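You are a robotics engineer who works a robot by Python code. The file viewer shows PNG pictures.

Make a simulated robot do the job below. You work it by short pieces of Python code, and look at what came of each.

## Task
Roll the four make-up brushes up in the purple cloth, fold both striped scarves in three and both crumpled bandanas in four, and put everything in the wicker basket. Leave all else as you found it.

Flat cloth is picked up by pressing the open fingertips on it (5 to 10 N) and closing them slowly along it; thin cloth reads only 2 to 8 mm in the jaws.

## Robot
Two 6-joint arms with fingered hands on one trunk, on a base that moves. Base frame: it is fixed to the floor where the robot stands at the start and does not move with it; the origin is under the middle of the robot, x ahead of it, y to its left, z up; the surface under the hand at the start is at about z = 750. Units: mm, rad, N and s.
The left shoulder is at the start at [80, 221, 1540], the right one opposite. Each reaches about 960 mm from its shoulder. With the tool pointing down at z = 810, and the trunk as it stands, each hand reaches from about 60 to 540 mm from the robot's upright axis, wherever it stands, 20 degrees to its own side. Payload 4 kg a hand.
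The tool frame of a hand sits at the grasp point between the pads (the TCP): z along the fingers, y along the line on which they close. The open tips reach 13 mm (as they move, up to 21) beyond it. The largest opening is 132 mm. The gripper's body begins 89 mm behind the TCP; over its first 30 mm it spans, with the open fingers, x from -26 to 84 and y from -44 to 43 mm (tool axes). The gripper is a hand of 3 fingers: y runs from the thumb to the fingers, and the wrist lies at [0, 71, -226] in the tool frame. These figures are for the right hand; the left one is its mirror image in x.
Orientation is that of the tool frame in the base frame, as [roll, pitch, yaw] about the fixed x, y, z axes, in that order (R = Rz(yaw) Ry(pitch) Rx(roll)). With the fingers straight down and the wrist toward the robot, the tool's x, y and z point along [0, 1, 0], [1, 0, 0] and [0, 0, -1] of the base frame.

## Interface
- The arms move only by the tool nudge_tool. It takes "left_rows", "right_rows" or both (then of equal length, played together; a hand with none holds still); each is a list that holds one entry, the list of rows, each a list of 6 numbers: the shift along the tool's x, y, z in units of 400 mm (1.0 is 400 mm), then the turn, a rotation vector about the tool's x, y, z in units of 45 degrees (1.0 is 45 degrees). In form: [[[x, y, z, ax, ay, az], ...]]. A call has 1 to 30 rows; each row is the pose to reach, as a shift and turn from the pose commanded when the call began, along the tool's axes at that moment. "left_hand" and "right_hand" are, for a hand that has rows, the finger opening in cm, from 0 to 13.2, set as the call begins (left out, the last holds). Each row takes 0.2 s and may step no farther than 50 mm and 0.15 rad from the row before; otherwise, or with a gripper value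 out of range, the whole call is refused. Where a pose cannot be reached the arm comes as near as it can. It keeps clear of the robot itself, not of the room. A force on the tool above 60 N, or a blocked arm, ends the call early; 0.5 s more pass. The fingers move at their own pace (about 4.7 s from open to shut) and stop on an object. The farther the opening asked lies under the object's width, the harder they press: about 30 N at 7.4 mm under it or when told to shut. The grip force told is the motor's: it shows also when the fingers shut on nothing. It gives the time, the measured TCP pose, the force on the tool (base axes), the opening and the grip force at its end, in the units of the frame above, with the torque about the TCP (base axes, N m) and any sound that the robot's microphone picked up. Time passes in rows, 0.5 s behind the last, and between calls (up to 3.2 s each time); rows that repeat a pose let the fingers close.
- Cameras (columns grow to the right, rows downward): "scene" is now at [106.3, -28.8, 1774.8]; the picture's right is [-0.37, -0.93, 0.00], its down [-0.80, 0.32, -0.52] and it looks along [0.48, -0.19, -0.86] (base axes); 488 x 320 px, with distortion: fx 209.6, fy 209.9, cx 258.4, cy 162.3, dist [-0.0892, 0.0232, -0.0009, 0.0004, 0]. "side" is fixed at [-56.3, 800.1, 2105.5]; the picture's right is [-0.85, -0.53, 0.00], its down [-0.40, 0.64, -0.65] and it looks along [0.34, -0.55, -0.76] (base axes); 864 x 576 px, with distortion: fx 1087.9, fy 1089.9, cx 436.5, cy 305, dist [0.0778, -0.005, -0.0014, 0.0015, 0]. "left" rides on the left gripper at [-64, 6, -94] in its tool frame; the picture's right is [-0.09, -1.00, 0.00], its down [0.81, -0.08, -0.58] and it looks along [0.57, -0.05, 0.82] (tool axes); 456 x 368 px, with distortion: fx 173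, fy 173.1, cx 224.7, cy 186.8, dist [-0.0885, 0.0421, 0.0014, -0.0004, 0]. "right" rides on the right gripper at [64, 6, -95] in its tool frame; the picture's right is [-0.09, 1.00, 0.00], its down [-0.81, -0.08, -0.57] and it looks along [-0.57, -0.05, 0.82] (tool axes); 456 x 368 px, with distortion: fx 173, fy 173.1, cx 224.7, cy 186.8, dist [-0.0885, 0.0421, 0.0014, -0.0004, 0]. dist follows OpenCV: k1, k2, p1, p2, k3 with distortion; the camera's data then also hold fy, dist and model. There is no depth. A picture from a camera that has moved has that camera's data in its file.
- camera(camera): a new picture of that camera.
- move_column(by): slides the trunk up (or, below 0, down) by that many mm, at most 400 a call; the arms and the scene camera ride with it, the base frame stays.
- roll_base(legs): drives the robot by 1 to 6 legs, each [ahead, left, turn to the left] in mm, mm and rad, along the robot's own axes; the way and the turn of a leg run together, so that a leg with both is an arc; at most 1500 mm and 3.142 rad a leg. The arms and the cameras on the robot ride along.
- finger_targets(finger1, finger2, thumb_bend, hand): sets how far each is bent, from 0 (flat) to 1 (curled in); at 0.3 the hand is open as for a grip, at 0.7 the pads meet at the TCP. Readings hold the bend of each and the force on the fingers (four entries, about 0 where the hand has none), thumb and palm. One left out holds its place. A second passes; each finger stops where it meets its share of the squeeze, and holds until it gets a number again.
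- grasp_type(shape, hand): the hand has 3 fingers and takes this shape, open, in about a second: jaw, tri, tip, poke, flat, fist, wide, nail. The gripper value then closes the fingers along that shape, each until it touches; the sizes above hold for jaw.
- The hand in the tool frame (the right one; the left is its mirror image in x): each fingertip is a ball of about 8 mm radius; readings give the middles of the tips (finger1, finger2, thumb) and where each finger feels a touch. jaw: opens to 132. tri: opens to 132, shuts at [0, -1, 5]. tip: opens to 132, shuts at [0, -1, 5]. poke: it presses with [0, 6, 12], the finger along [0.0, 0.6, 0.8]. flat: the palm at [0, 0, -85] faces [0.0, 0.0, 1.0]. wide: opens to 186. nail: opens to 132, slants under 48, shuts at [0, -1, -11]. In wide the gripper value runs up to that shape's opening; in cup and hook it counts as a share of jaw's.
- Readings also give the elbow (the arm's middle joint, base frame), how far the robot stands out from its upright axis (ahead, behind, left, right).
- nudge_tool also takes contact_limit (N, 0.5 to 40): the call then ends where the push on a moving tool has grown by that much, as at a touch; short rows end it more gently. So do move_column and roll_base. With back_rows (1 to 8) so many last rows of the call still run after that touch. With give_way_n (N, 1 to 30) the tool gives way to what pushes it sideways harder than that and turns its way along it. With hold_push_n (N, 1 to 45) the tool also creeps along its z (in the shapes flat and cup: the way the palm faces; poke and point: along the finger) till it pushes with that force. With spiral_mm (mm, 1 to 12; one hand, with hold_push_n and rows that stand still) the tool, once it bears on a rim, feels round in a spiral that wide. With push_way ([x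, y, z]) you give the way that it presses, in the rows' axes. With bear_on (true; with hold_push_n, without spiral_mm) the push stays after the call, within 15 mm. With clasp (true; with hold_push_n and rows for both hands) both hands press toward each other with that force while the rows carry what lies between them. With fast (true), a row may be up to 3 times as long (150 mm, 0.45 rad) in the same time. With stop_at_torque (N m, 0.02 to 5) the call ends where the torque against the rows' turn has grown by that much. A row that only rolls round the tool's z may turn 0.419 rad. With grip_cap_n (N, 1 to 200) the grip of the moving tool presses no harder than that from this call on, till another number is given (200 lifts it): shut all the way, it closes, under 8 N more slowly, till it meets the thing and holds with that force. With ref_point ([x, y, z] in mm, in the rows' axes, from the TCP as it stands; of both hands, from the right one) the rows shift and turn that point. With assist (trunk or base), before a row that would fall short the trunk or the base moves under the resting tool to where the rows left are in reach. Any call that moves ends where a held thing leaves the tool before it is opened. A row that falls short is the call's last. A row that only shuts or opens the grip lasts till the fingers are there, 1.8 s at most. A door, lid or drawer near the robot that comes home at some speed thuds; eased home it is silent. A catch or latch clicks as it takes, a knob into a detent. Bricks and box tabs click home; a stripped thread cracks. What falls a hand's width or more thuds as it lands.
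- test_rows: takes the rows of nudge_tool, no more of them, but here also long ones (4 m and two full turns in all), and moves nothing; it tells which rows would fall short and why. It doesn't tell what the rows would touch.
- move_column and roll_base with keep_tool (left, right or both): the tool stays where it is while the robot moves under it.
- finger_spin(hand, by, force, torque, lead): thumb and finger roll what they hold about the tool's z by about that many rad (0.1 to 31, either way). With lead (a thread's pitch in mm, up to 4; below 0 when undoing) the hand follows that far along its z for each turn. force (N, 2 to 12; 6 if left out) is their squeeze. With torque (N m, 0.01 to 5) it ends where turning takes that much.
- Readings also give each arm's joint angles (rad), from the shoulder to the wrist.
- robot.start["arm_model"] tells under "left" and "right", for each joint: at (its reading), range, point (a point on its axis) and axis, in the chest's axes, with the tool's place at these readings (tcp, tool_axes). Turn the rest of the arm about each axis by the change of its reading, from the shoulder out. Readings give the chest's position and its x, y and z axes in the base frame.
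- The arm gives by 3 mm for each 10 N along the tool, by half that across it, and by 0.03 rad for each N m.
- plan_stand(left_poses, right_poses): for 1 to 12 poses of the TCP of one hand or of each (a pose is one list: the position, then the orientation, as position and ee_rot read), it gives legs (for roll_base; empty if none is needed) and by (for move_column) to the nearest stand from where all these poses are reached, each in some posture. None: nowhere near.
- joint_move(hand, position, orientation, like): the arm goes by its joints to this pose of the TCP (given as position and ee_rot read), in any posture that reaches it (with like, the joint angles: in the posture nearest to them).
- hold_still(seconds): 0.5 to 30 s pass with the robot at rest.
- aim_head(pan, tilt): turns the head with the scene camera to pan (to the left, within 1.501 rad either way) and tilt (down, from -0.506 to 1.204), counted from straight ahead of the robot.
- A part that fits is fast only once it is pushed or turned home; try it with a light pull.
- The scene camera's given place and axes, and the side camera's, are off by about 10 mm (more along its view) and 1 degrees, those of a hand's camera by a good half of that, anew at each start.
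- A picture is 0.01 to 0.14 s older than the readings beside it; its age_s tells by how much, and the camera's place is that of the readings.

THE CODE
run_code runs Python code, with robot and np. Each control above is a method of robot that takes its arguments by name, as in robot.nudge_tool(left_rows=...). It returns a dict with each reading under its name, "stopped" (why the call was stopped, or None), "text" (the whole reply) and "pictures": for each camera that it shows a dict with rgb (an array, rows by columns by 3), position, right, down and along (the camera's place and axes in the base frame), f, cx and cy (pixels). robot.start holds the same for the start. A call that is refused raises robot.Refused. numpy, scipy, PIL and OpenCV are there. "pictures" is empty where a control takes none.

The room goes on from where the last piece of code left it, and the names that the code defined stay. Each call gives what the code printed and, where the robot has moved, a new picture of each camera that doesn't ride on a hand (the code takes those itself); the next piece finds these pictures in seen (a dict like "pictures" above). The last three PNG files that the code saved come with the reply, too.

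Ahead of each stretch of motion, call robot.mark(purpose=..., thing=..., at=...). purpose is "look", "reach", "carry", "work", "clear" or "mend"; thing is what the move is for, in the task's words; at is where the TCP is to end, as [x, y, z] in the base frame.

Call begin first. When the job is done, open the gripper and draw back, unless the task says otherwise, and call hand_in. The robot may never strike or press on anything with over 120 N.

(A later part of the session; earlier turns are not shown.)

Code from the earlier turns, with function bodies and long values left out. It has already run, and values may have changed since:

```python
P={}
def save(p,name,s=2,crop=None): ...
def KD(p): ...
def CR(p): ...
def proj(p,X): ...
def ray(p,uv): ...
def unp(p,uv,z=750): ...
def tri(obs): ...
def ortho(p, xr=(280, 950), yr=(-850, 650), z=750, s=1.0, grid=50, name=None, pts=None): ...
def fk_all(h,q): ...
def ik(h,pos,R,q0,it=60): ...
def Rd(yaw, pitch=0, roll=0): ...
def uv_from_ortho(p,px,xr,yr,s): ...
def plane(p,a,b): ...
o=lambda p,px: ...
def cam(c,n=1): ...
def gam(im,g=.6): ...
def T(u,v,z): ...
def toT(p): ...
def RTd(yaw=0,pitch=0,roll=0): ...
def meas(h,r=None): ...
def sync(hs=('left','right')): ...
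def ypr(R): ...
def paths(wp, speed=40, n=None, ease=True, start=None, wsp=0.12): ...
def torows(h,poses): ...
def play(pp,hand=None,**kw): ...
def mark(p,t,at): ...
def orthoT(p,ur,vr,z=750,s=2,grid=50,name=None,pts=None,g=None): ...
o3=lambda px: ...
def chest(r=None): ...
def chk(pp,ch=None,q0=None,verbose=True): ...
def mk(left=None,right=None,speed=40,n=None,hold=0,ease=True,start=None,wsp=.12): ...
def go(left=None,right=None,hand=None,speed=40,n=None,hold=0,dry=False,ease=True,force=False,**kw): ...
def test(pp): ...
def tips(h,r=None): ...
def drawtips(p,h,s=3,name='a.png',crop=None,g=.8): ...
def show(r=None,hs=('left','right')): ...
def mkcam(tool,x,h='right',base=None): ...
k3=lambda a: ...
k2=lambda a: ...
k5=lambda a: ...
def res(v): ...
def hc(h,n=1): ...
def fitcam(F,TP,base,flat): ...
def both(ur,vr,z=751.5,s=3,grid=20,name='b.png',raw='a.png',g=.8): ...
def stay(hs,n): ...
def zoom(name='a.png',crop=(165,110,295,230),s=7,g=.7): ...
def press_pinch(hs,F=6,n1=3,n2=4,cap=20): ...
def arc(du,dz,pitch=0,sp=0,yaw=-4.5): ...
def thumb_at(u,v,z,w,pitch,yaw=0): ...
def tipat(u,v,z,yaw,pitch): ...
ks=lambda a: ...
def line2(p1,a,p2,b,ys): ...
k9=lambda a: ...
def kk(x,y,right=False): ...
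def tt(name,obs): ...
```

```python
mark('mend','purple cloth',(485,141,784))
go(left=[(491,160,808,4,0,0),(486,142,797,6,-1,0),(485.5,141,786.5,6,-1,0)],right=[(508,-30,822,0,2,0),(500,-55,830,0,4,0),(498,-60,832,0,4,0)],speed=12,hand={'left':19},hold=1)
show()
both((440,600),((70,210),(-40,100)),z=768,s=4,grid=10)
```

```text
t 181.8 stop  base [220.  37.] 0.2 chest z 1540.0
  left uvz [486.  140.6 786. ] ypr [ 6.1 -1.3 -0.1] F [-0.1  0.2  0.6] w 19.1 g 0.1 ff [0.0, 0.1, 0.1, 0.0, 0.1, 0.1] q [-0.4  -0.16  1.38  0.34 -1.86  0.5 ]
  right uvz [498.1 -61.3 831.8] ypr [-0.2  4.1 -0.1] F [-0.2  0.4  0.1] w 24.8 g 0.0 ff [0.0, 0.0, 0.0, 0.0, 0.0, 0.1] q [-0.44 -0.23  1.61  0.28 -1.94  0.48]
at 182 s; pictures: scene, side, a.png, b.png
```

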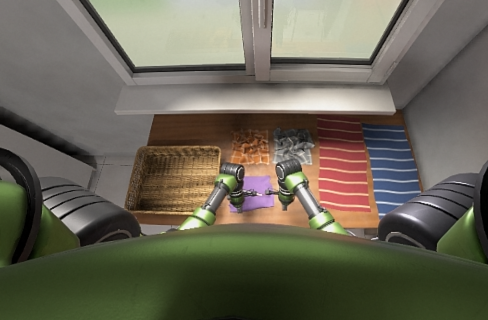

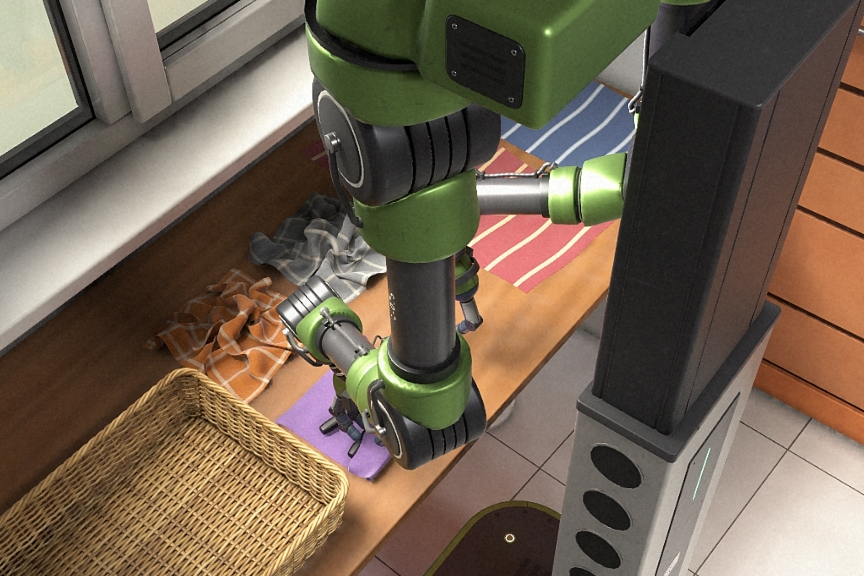

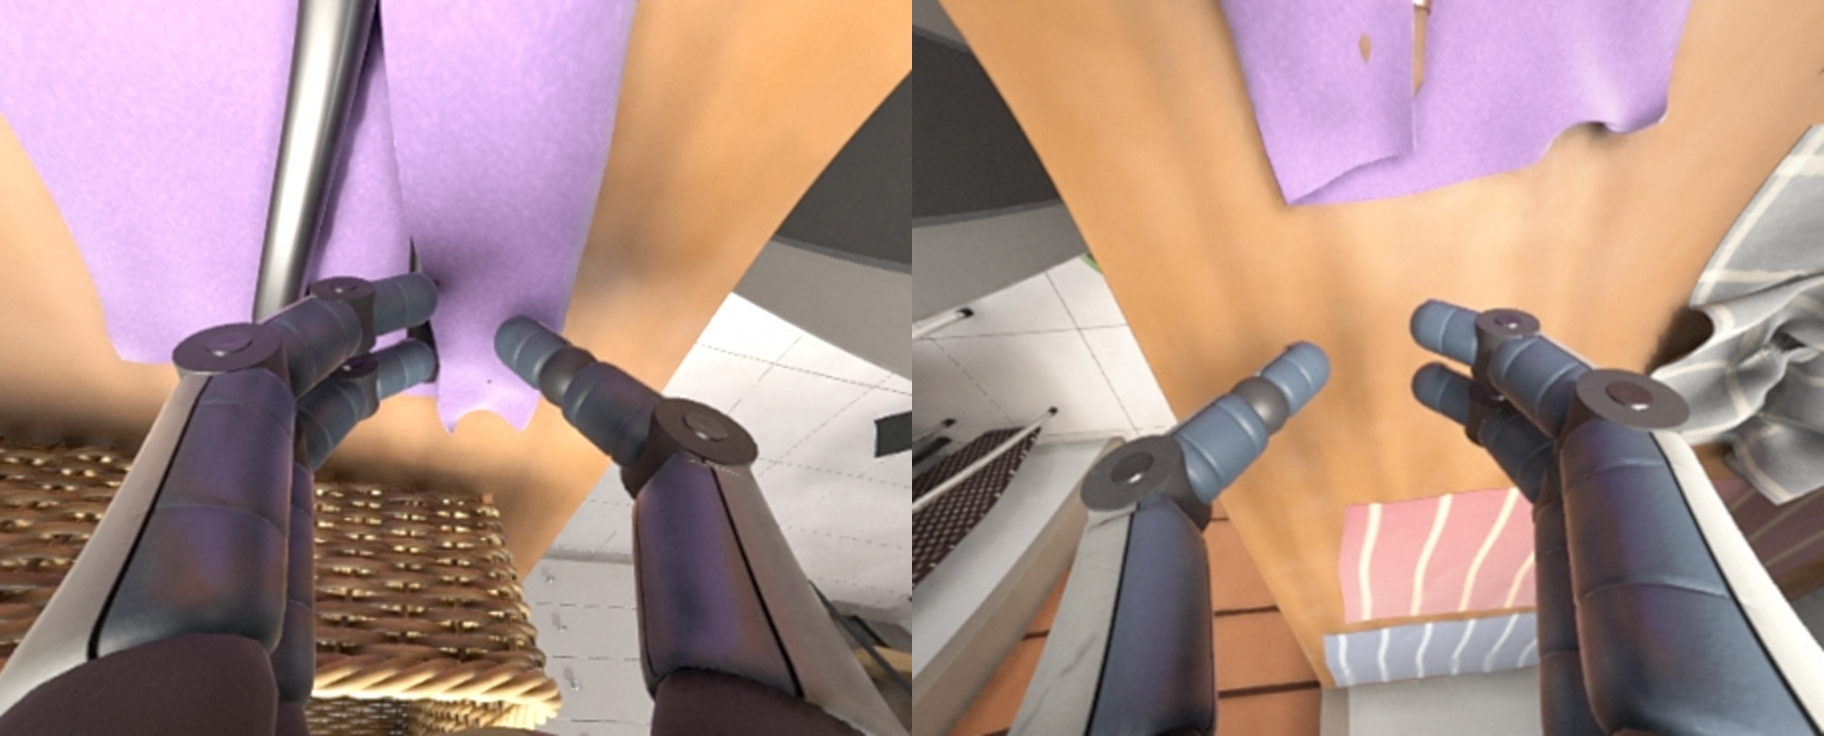

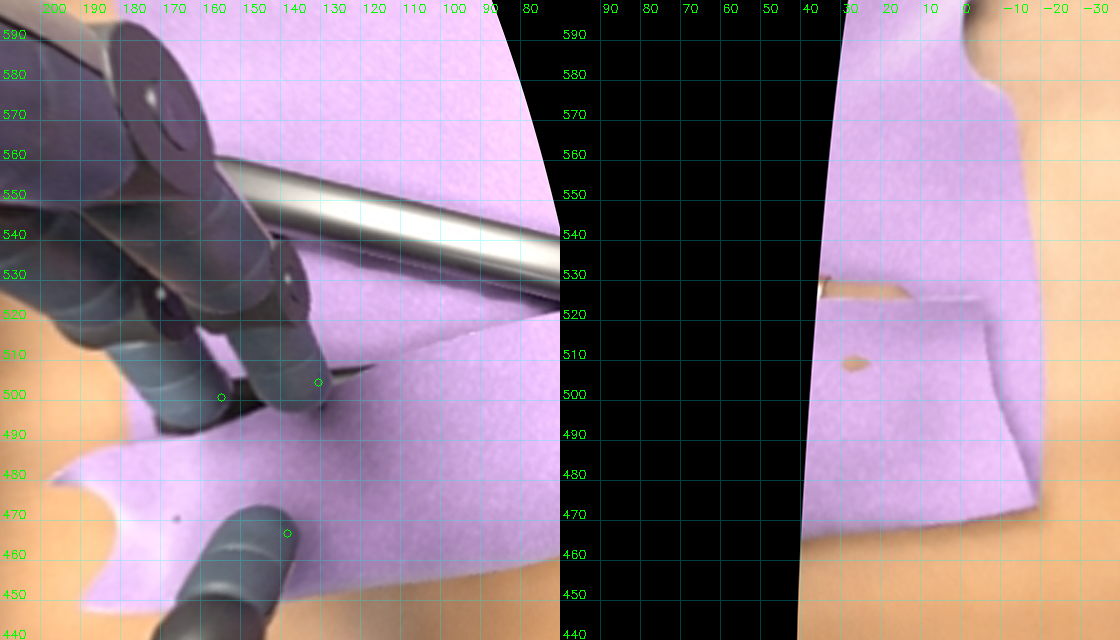

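```python
go(left=[(485,141,783,6,2.5,0)],n=1,ease=False)
press_pinch(['left'],F=6,n1=3,n2=5)
both(None,None);zoom('b.png',crop=(165,90,315,220),s=6)
```

```text
t 186.2 stop  base [220.  37.] 0.2 chest z 1540.0
  left uvz [486.2 140.6 779.3] ypr [ 6.1  2.1 -0.2] F [-0.4  0.2  4.2] w 0.0 g 14.6 ff [0.0, 0.0, 0.1, 0.1, 0.0, 0.0] q [-0.42 -0.19  1.4   0.33 -1.78  0.5 ]
  extra {'left_mean force': [-0.25, 0.46, 5.7], 'right_mean force': [-0.06, 0.28, 0.19]}
at 186 s; pictures: scene, side, a.png, b.png
```

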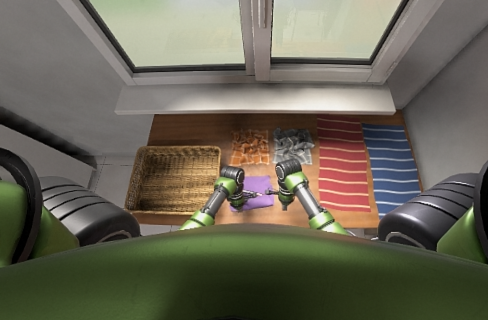

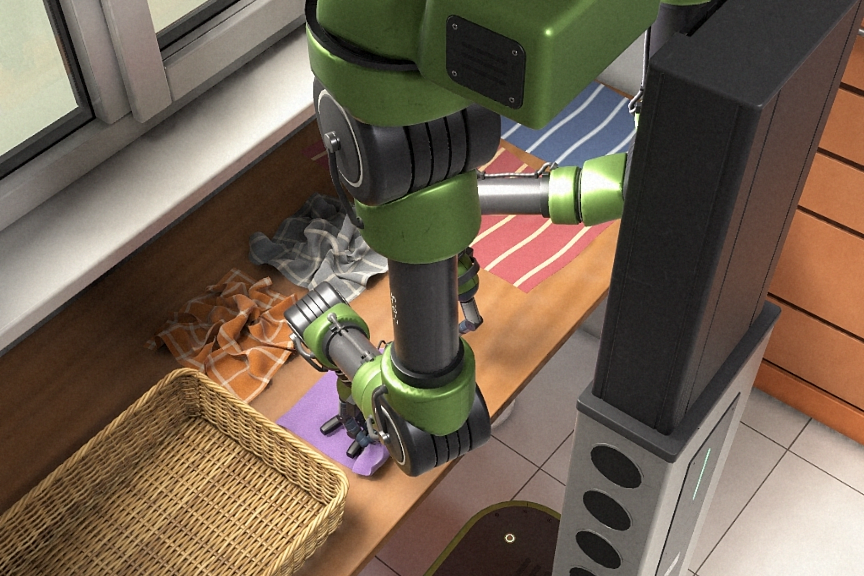

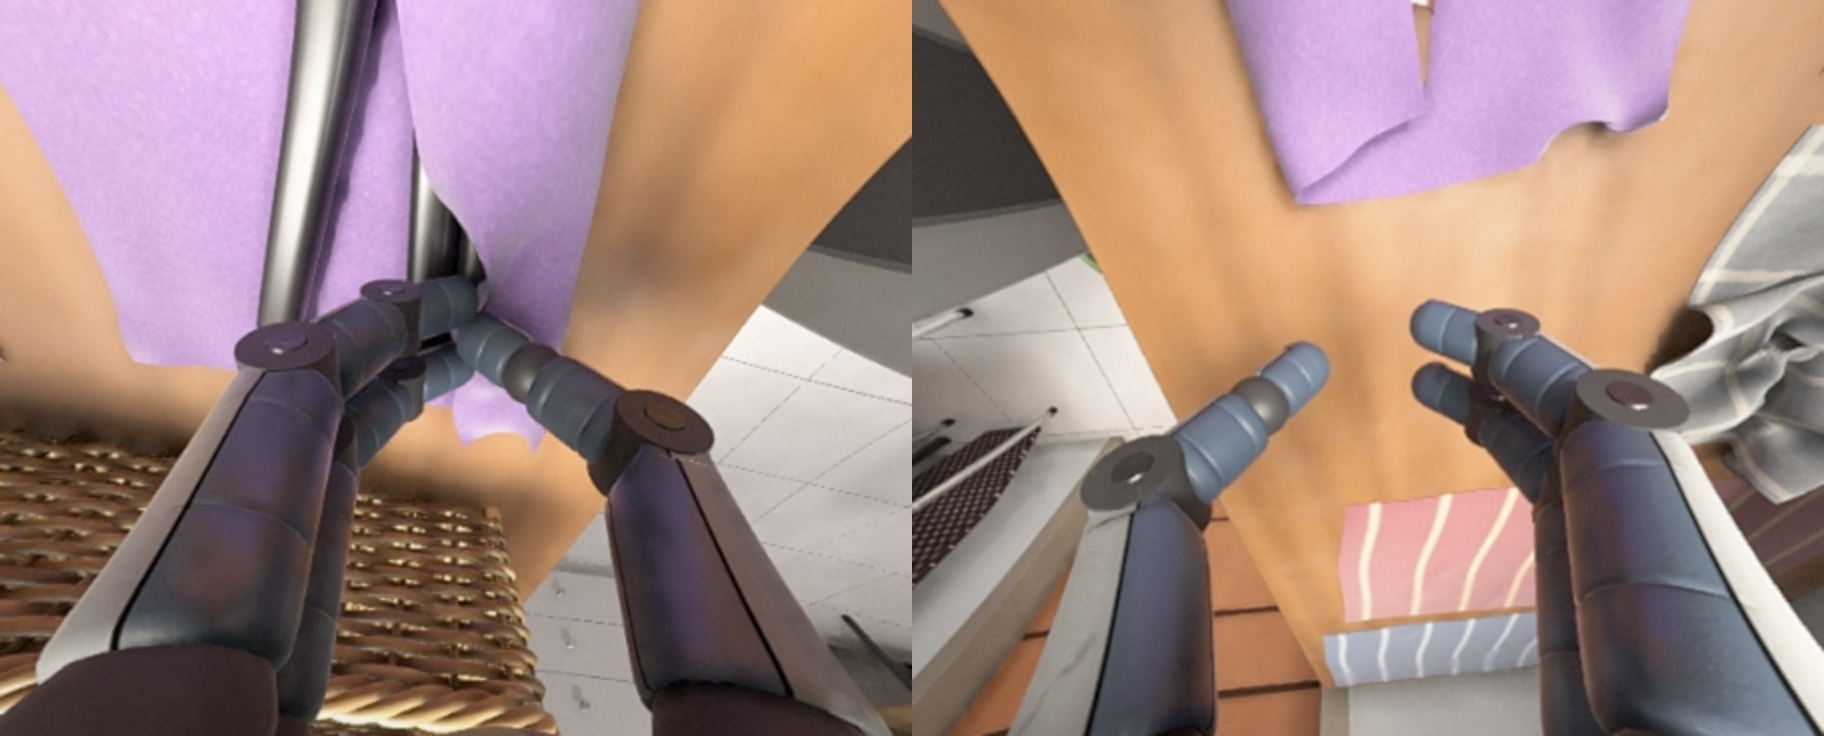

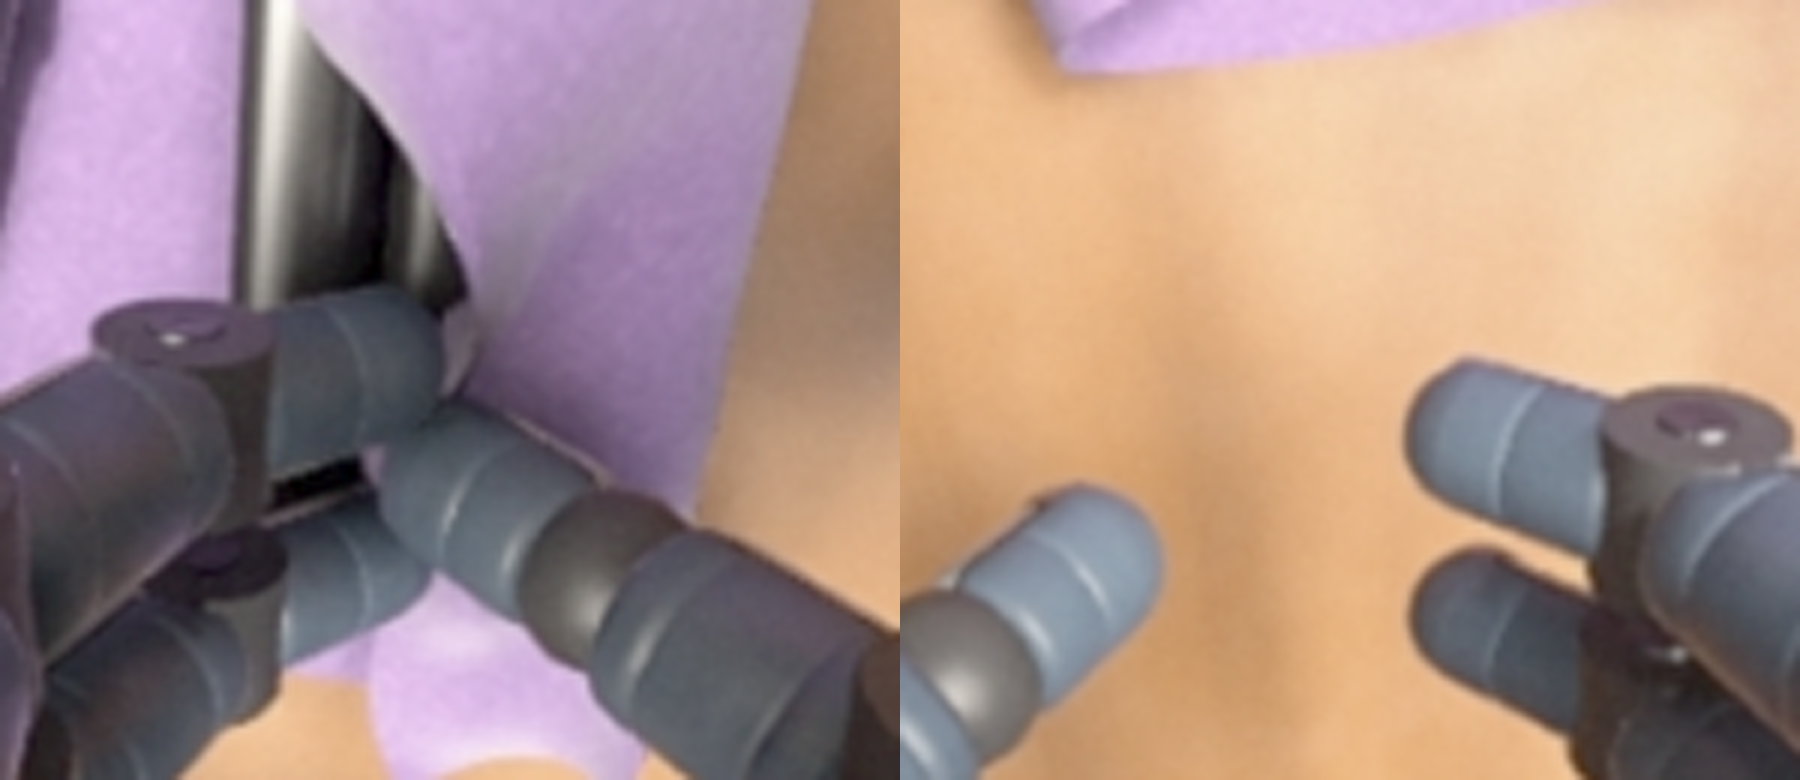

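```python
mark('mend','purple cloth',(405,137,770))
go(left=[(481,140.5,797,6,4,0),(466,139,808,5,7,0),(448,138,808,4,10,0)],speed=9)
show()
both((380,600),((60,220),(-50,100)),z=768,s=3.5,grid=10)
```

```text
t 188.6 stop  base [220.  37.] 0.2 chest z 1540.0
  left uvz [447.3 138.2 808. ] ypr [ 4.  10.1  0.2] F [0.2 0.  0.4] w 0.0 g 20.0 ff [0.0, 0.1, 0.0, 0.0, 0.1, 0.0] q [-0.59 -0.38  1.66  0.32 -1.7   0.62]
  right uvz [498.  -61.1 832. ] ypr [-0.2  4.1 -0.1] F [-0.   0.4  0.1] w 24.8 g 0.0 ff [0.0, 0.0, 0.0, 0.0, 0.0, 0.0] q [-0.44 -0.23  1.61  0.28 -1.94  0.48]
at 189 s; pictures: scene, side, a.png, b.png
```

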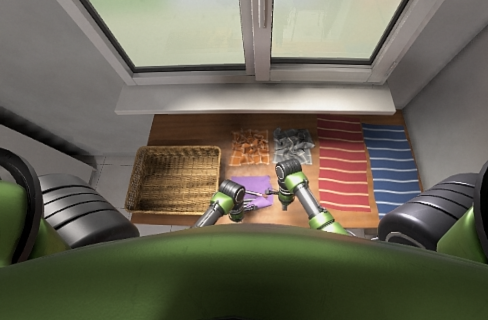

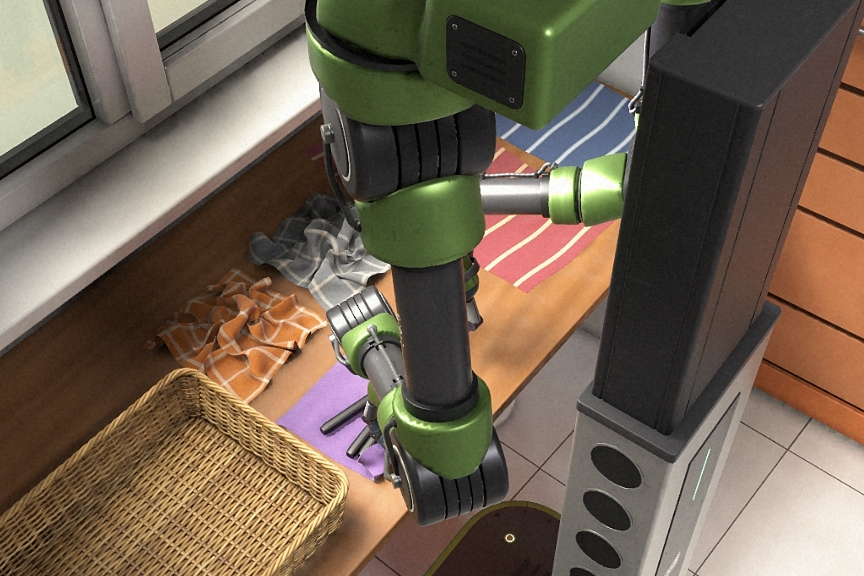

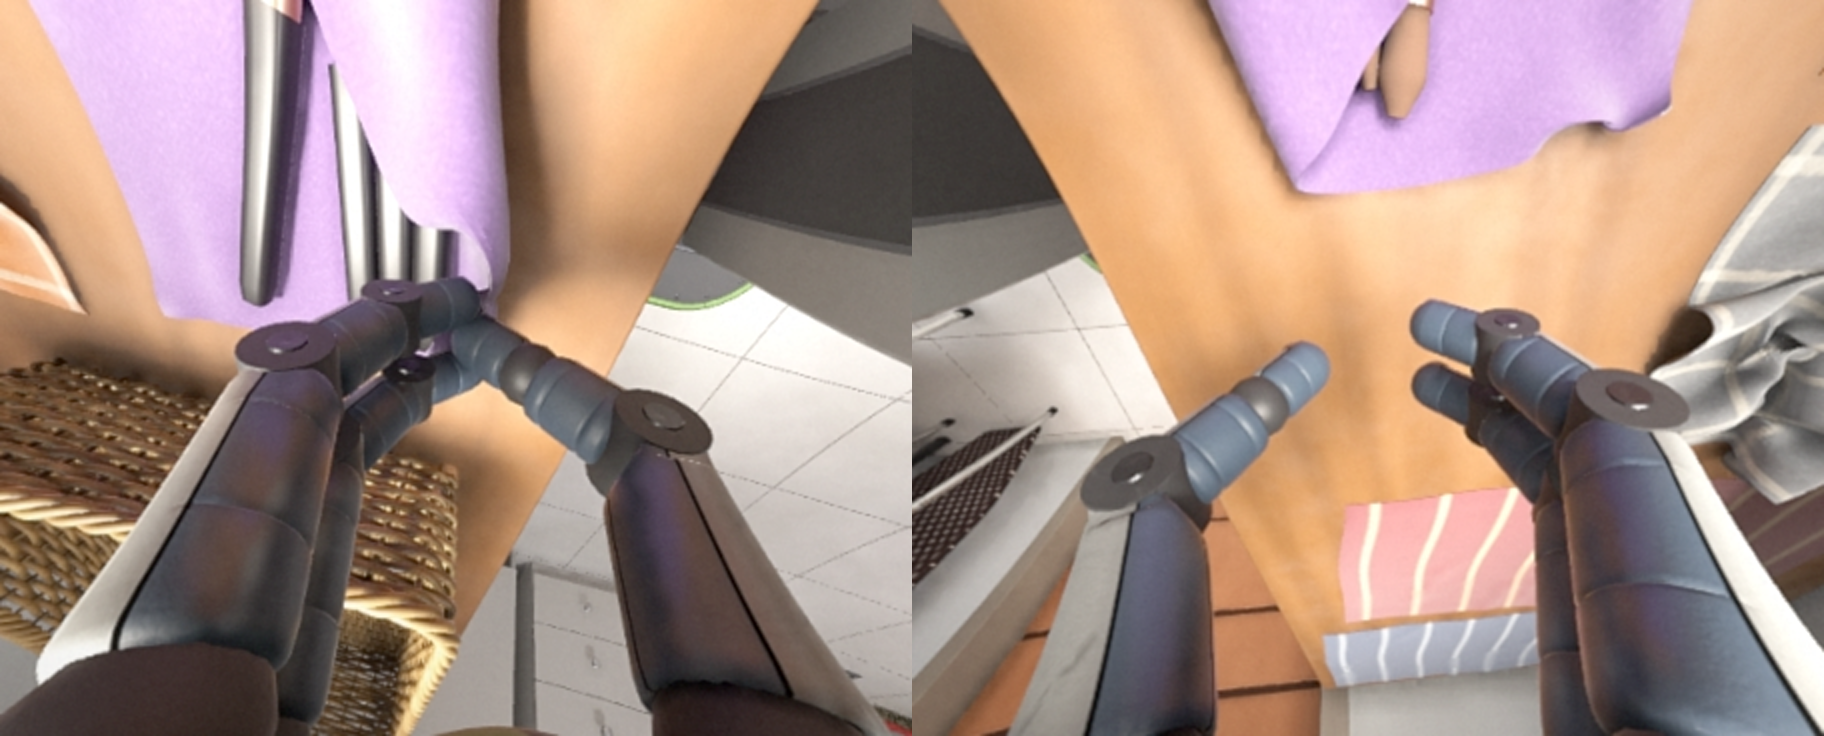

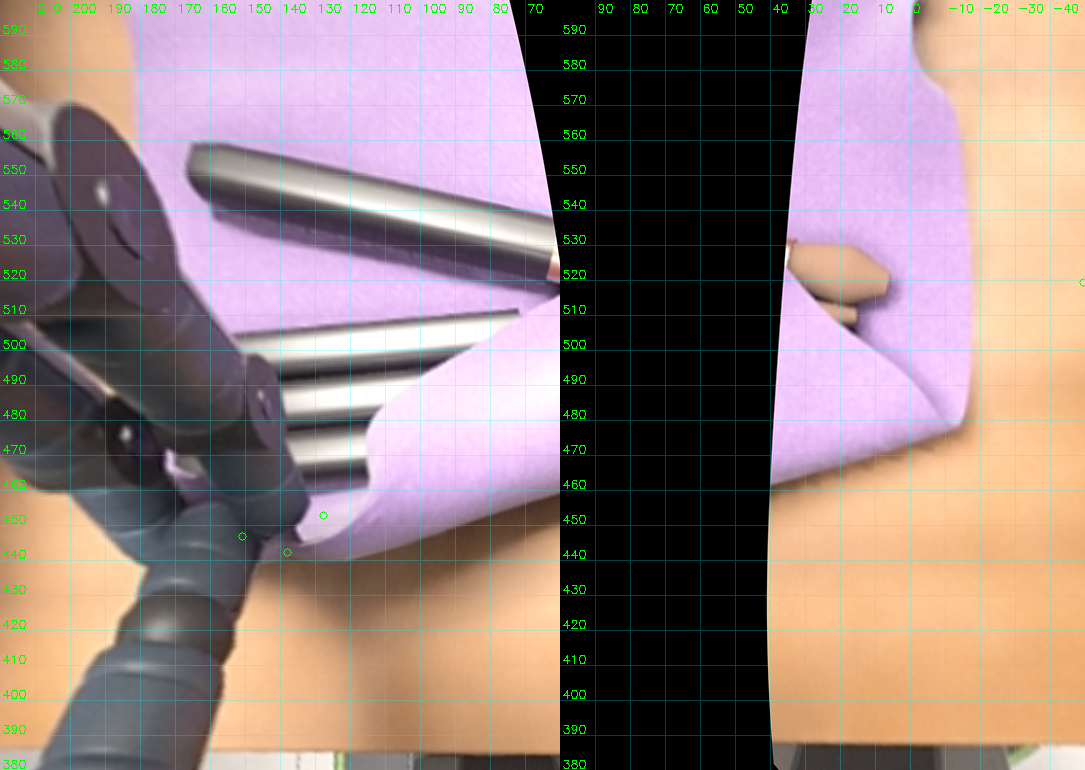

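```python
go(left=[(428,137,801,4,15,0),(412,136,787,4,21,0),(403,135.5,771,4,26,0)],right=[(505,-45,830,0,2,0),(510,-30,828,0,1,0),(512,-15,826,0,0,0)],speed=10)
show()
both((370,600),((60,220),(-50,100)),z=765,s=3.5,grid=10)
```

```text
t 191.0 stop  base [220.  37.] 0.2 chest z 1540.0
  left uvz [402.  135.9 770.9] ypr [ 4.4 26.   0.3] F [-0.4  0.4  2.8] w 0.0 g 19.5 ff [0.0, 0.0, 0.0, 0.0, 0.1, 0.0] q [-1.07 -0.51  1.61  0.25 -1.19  1.02]
  right uvz [512.1 -15.4 826. ] ypr [-0.1 -0.   0.1] F [-0.9 -0.5  0.1] w 24.8 g 0.0 ff [0.0, 0.1, 0.0, 0.0, 0.0, 0.0] q [-0.53 -0.1   1.45  0.36 -1.95  0.56]
at 191 s; pictures: scene, side, a.png, b.png
```

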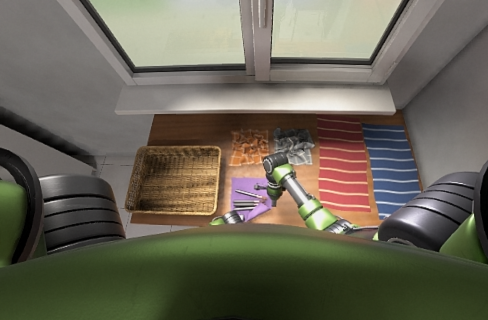

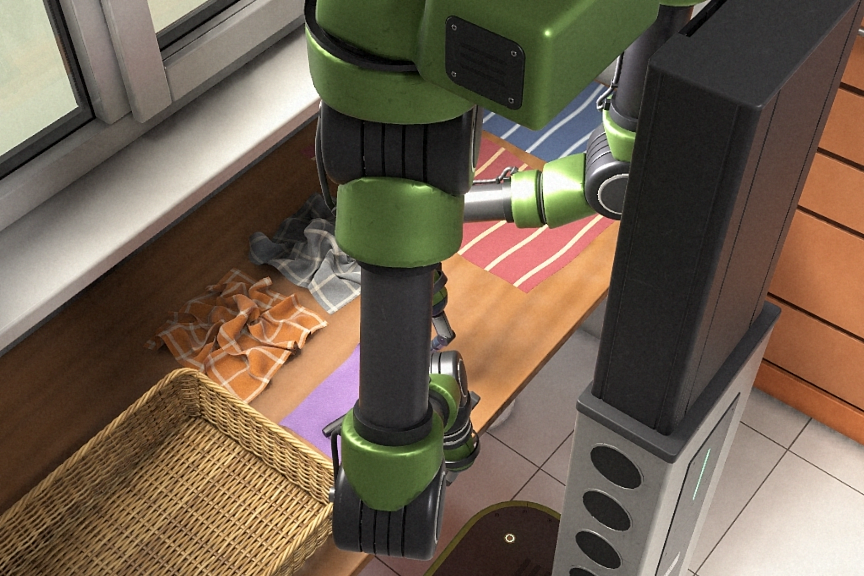

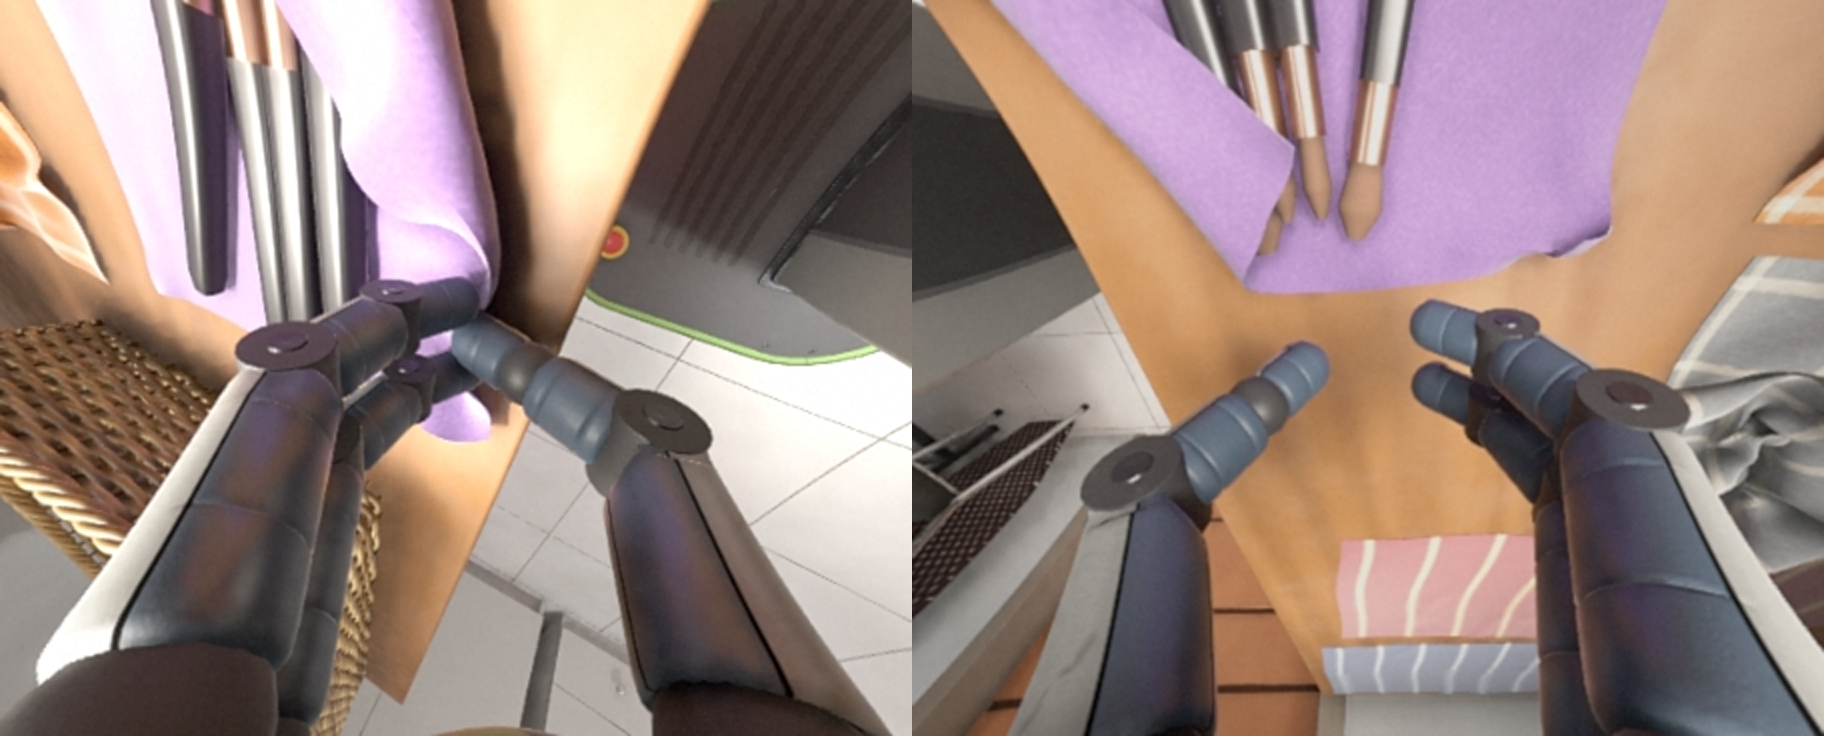

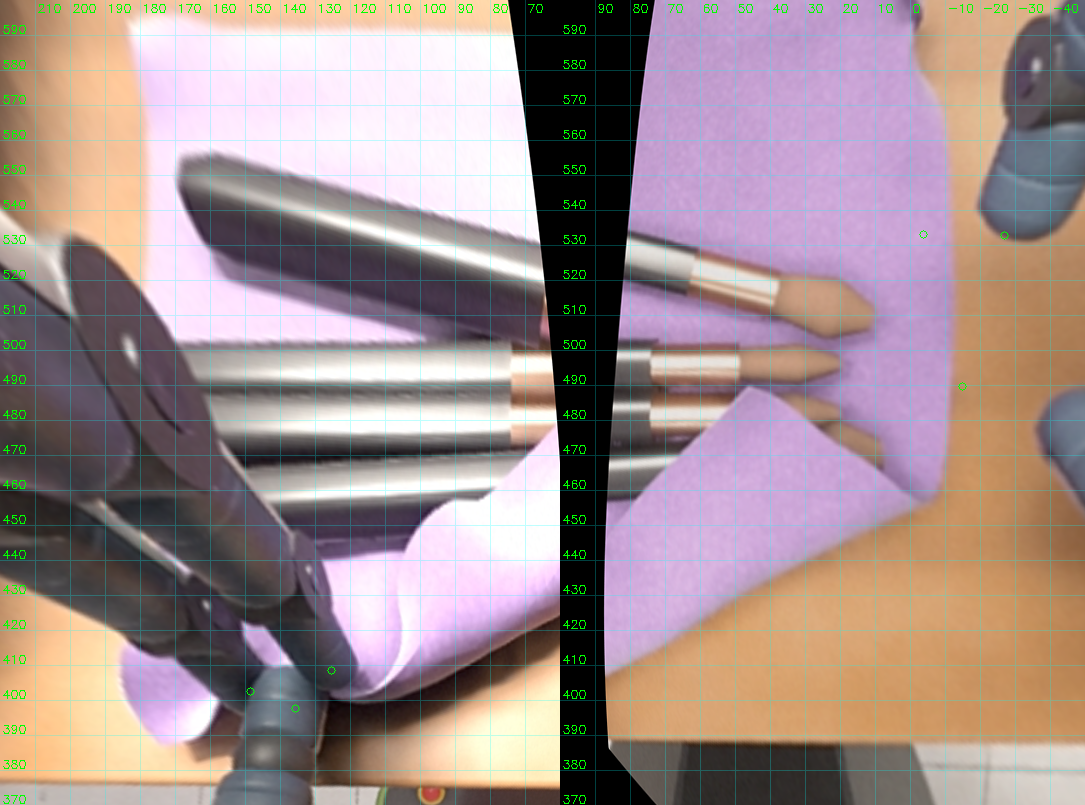

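```python
Ra=P['right']
mark('mend','purple cloth',(482,44,785))
go(right=[(500,15,820,0,0,0),(484,40,805,0,0,0)],speed=15,hold=1)
show()
both((400,560),((60,220),(-30,110)),z=770,s=4,grid=10)
zoom('c.png',crop=(150,80,300,210),s=6)
```

```text
t 192.6 stop  base [220.  37.] 0.2 chest z 1540.0
  left uvz [402.  135.7 771. ] ypr [ 4.3 26.   0.2] F [-0.8  0.1  2.4] w 0.0 g 19.9 ff [0.1, 0.0, 0.0, 0.1, 0.0, 0.1] q [-1.06 -0.51  1.61  0.25 -1.19  1.02]
  right uvz [484.6  39.6 804.7] ypr [-0.1  0.1 -0. ] F [-0.1 -0.1 -0.2] w 24.8 g 0.2 ff [0.1, 0.0, 0.0, 0.1, 0.0, 0.0] q [-0.71 -0.05  1.34  0.45 -1.82  0.71]
at 193 s; pictures: scene, side, a.png, b.png, c.png
```

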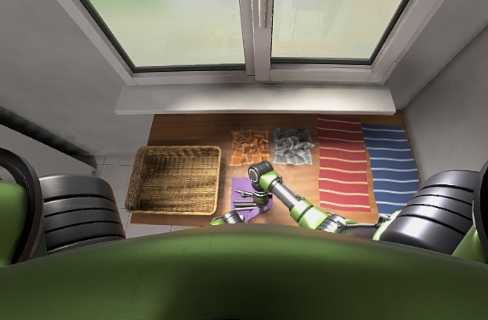

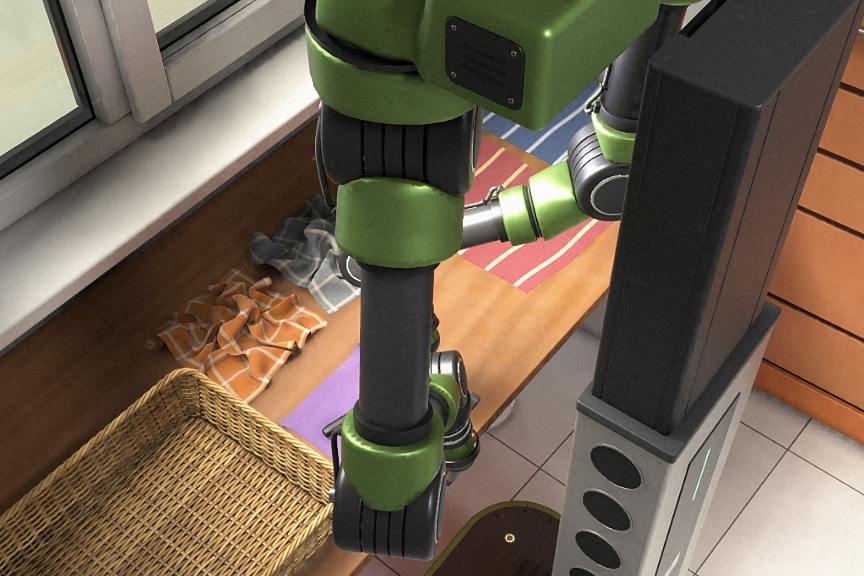

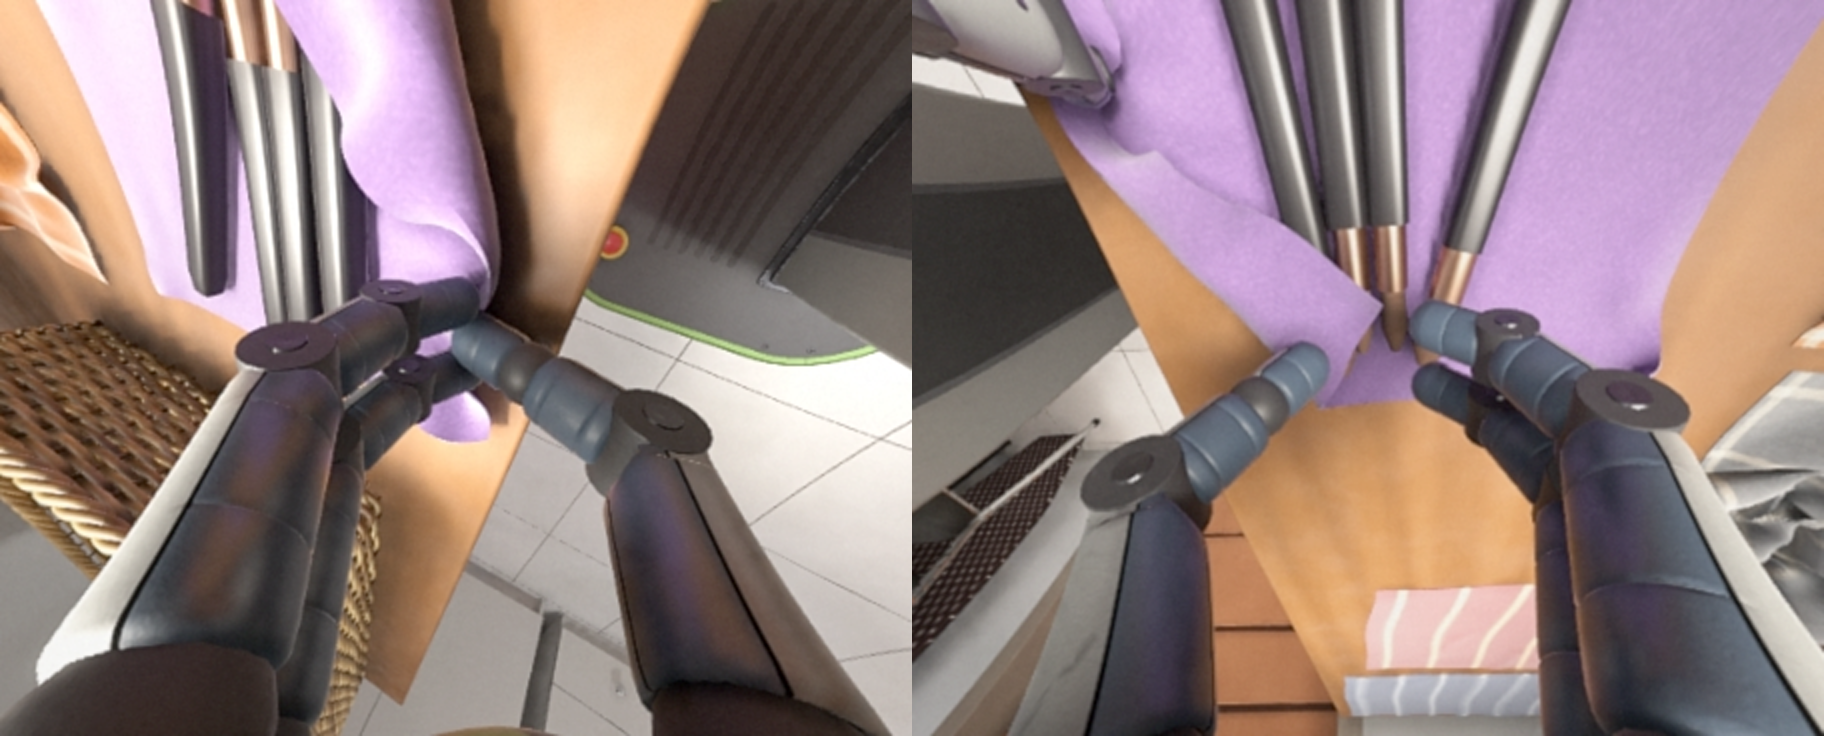

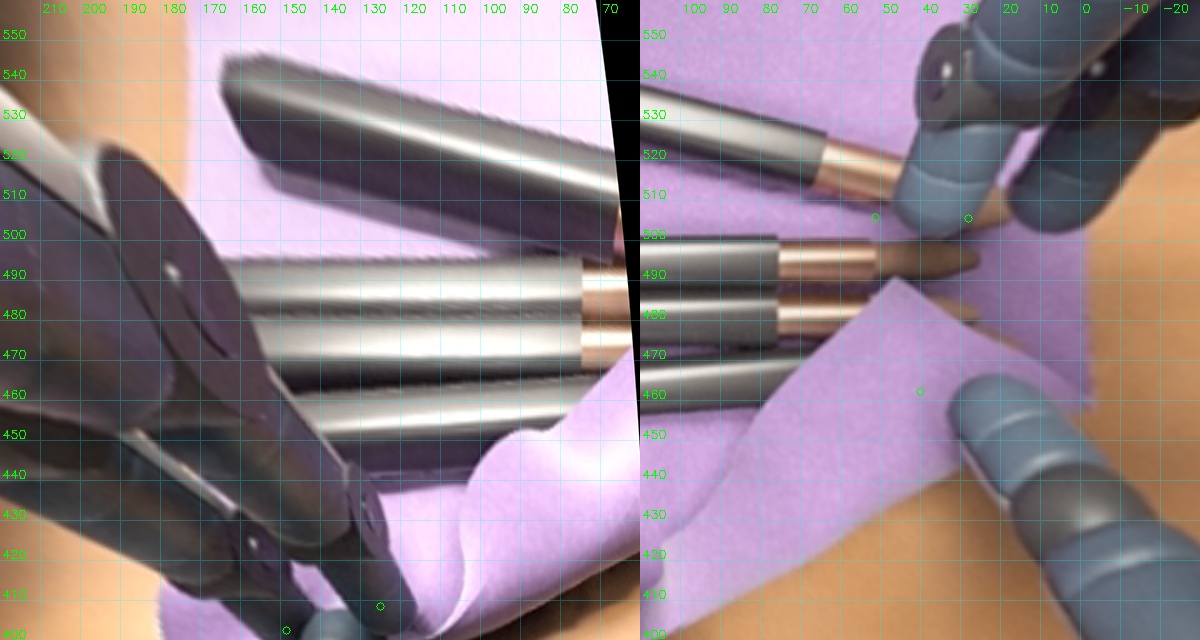

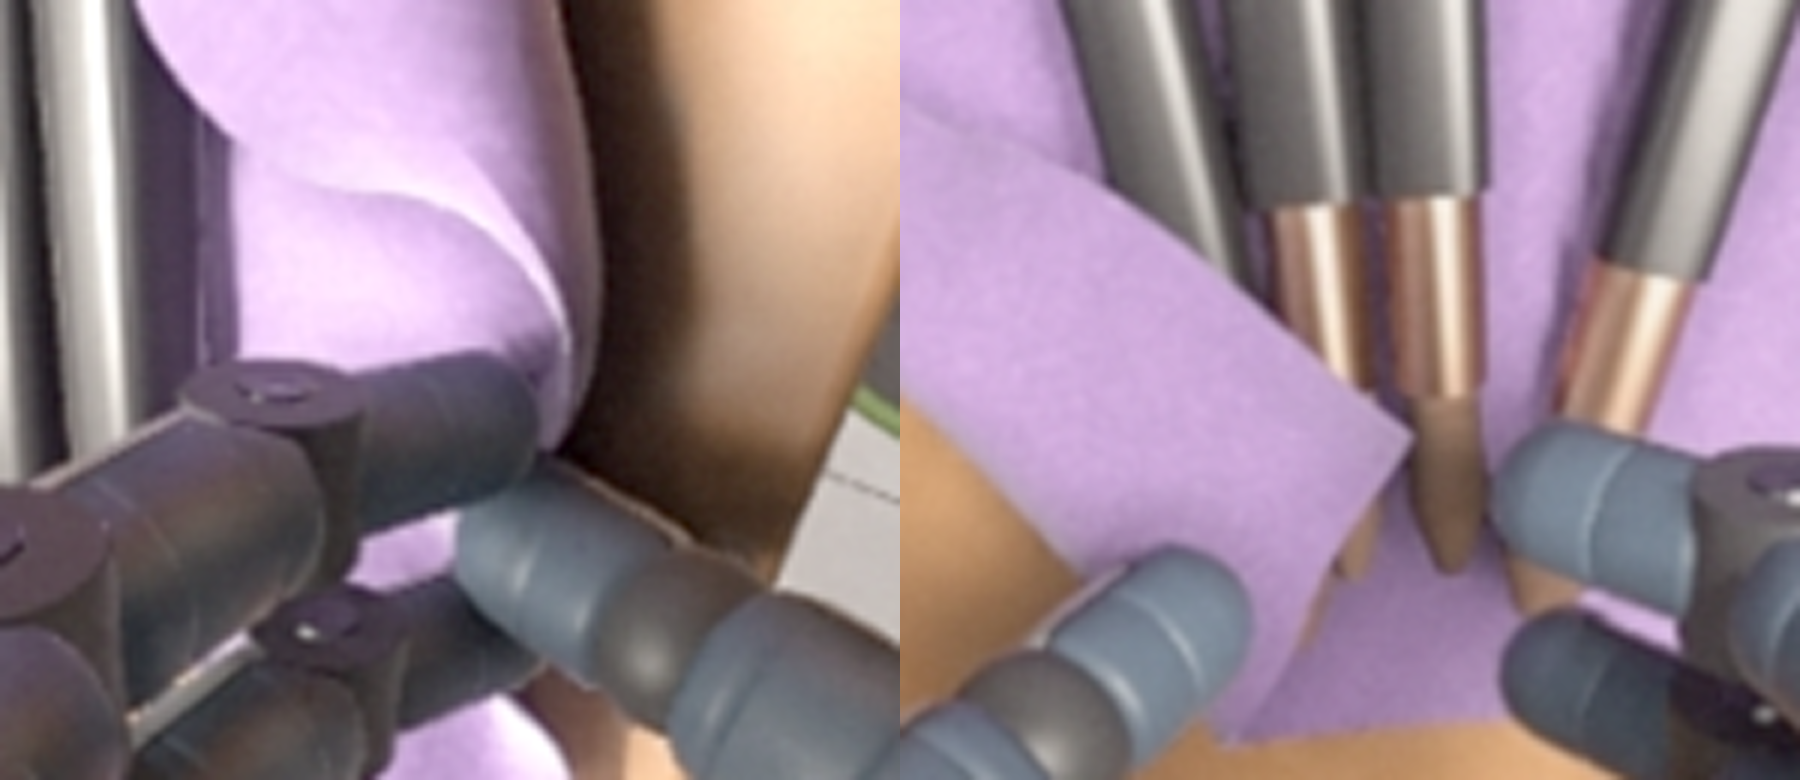

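```python
go(right=[(481,49,793,0,1,0),(479,52,783,0,2,0)],speed=8,hand={'right':17})
press_pinch(['right'],F=6,n1=3,n2=5)
both(None,None);zoom('b.png',crop=(165,90,315,220),s=6)
```

```text
t 197.9 stop  base [220.  37.] 0.2 chest z 1539.9
  right uvz [480.2  51.7 776.7] ypr [-0.1  2.1 -0.1] F [ 0.2 -0.6  4.8] w 0.0 g 5.2 ff [4.1, 0.0, 0.0, 0.0, 0.0, 0.1] q [-0.76 -0.02  1.22  0.44 -1.7   0.71]
  extra {'left_mean force': [-0.72, -0.01, 2.46], 'right_mean force': [-0.17, -0.3, 5.86], 'right_touch': [[6.7, 5.4, 12.6], None, None]}
at 198 s; pictures: scene, side, a.png, b.png
```

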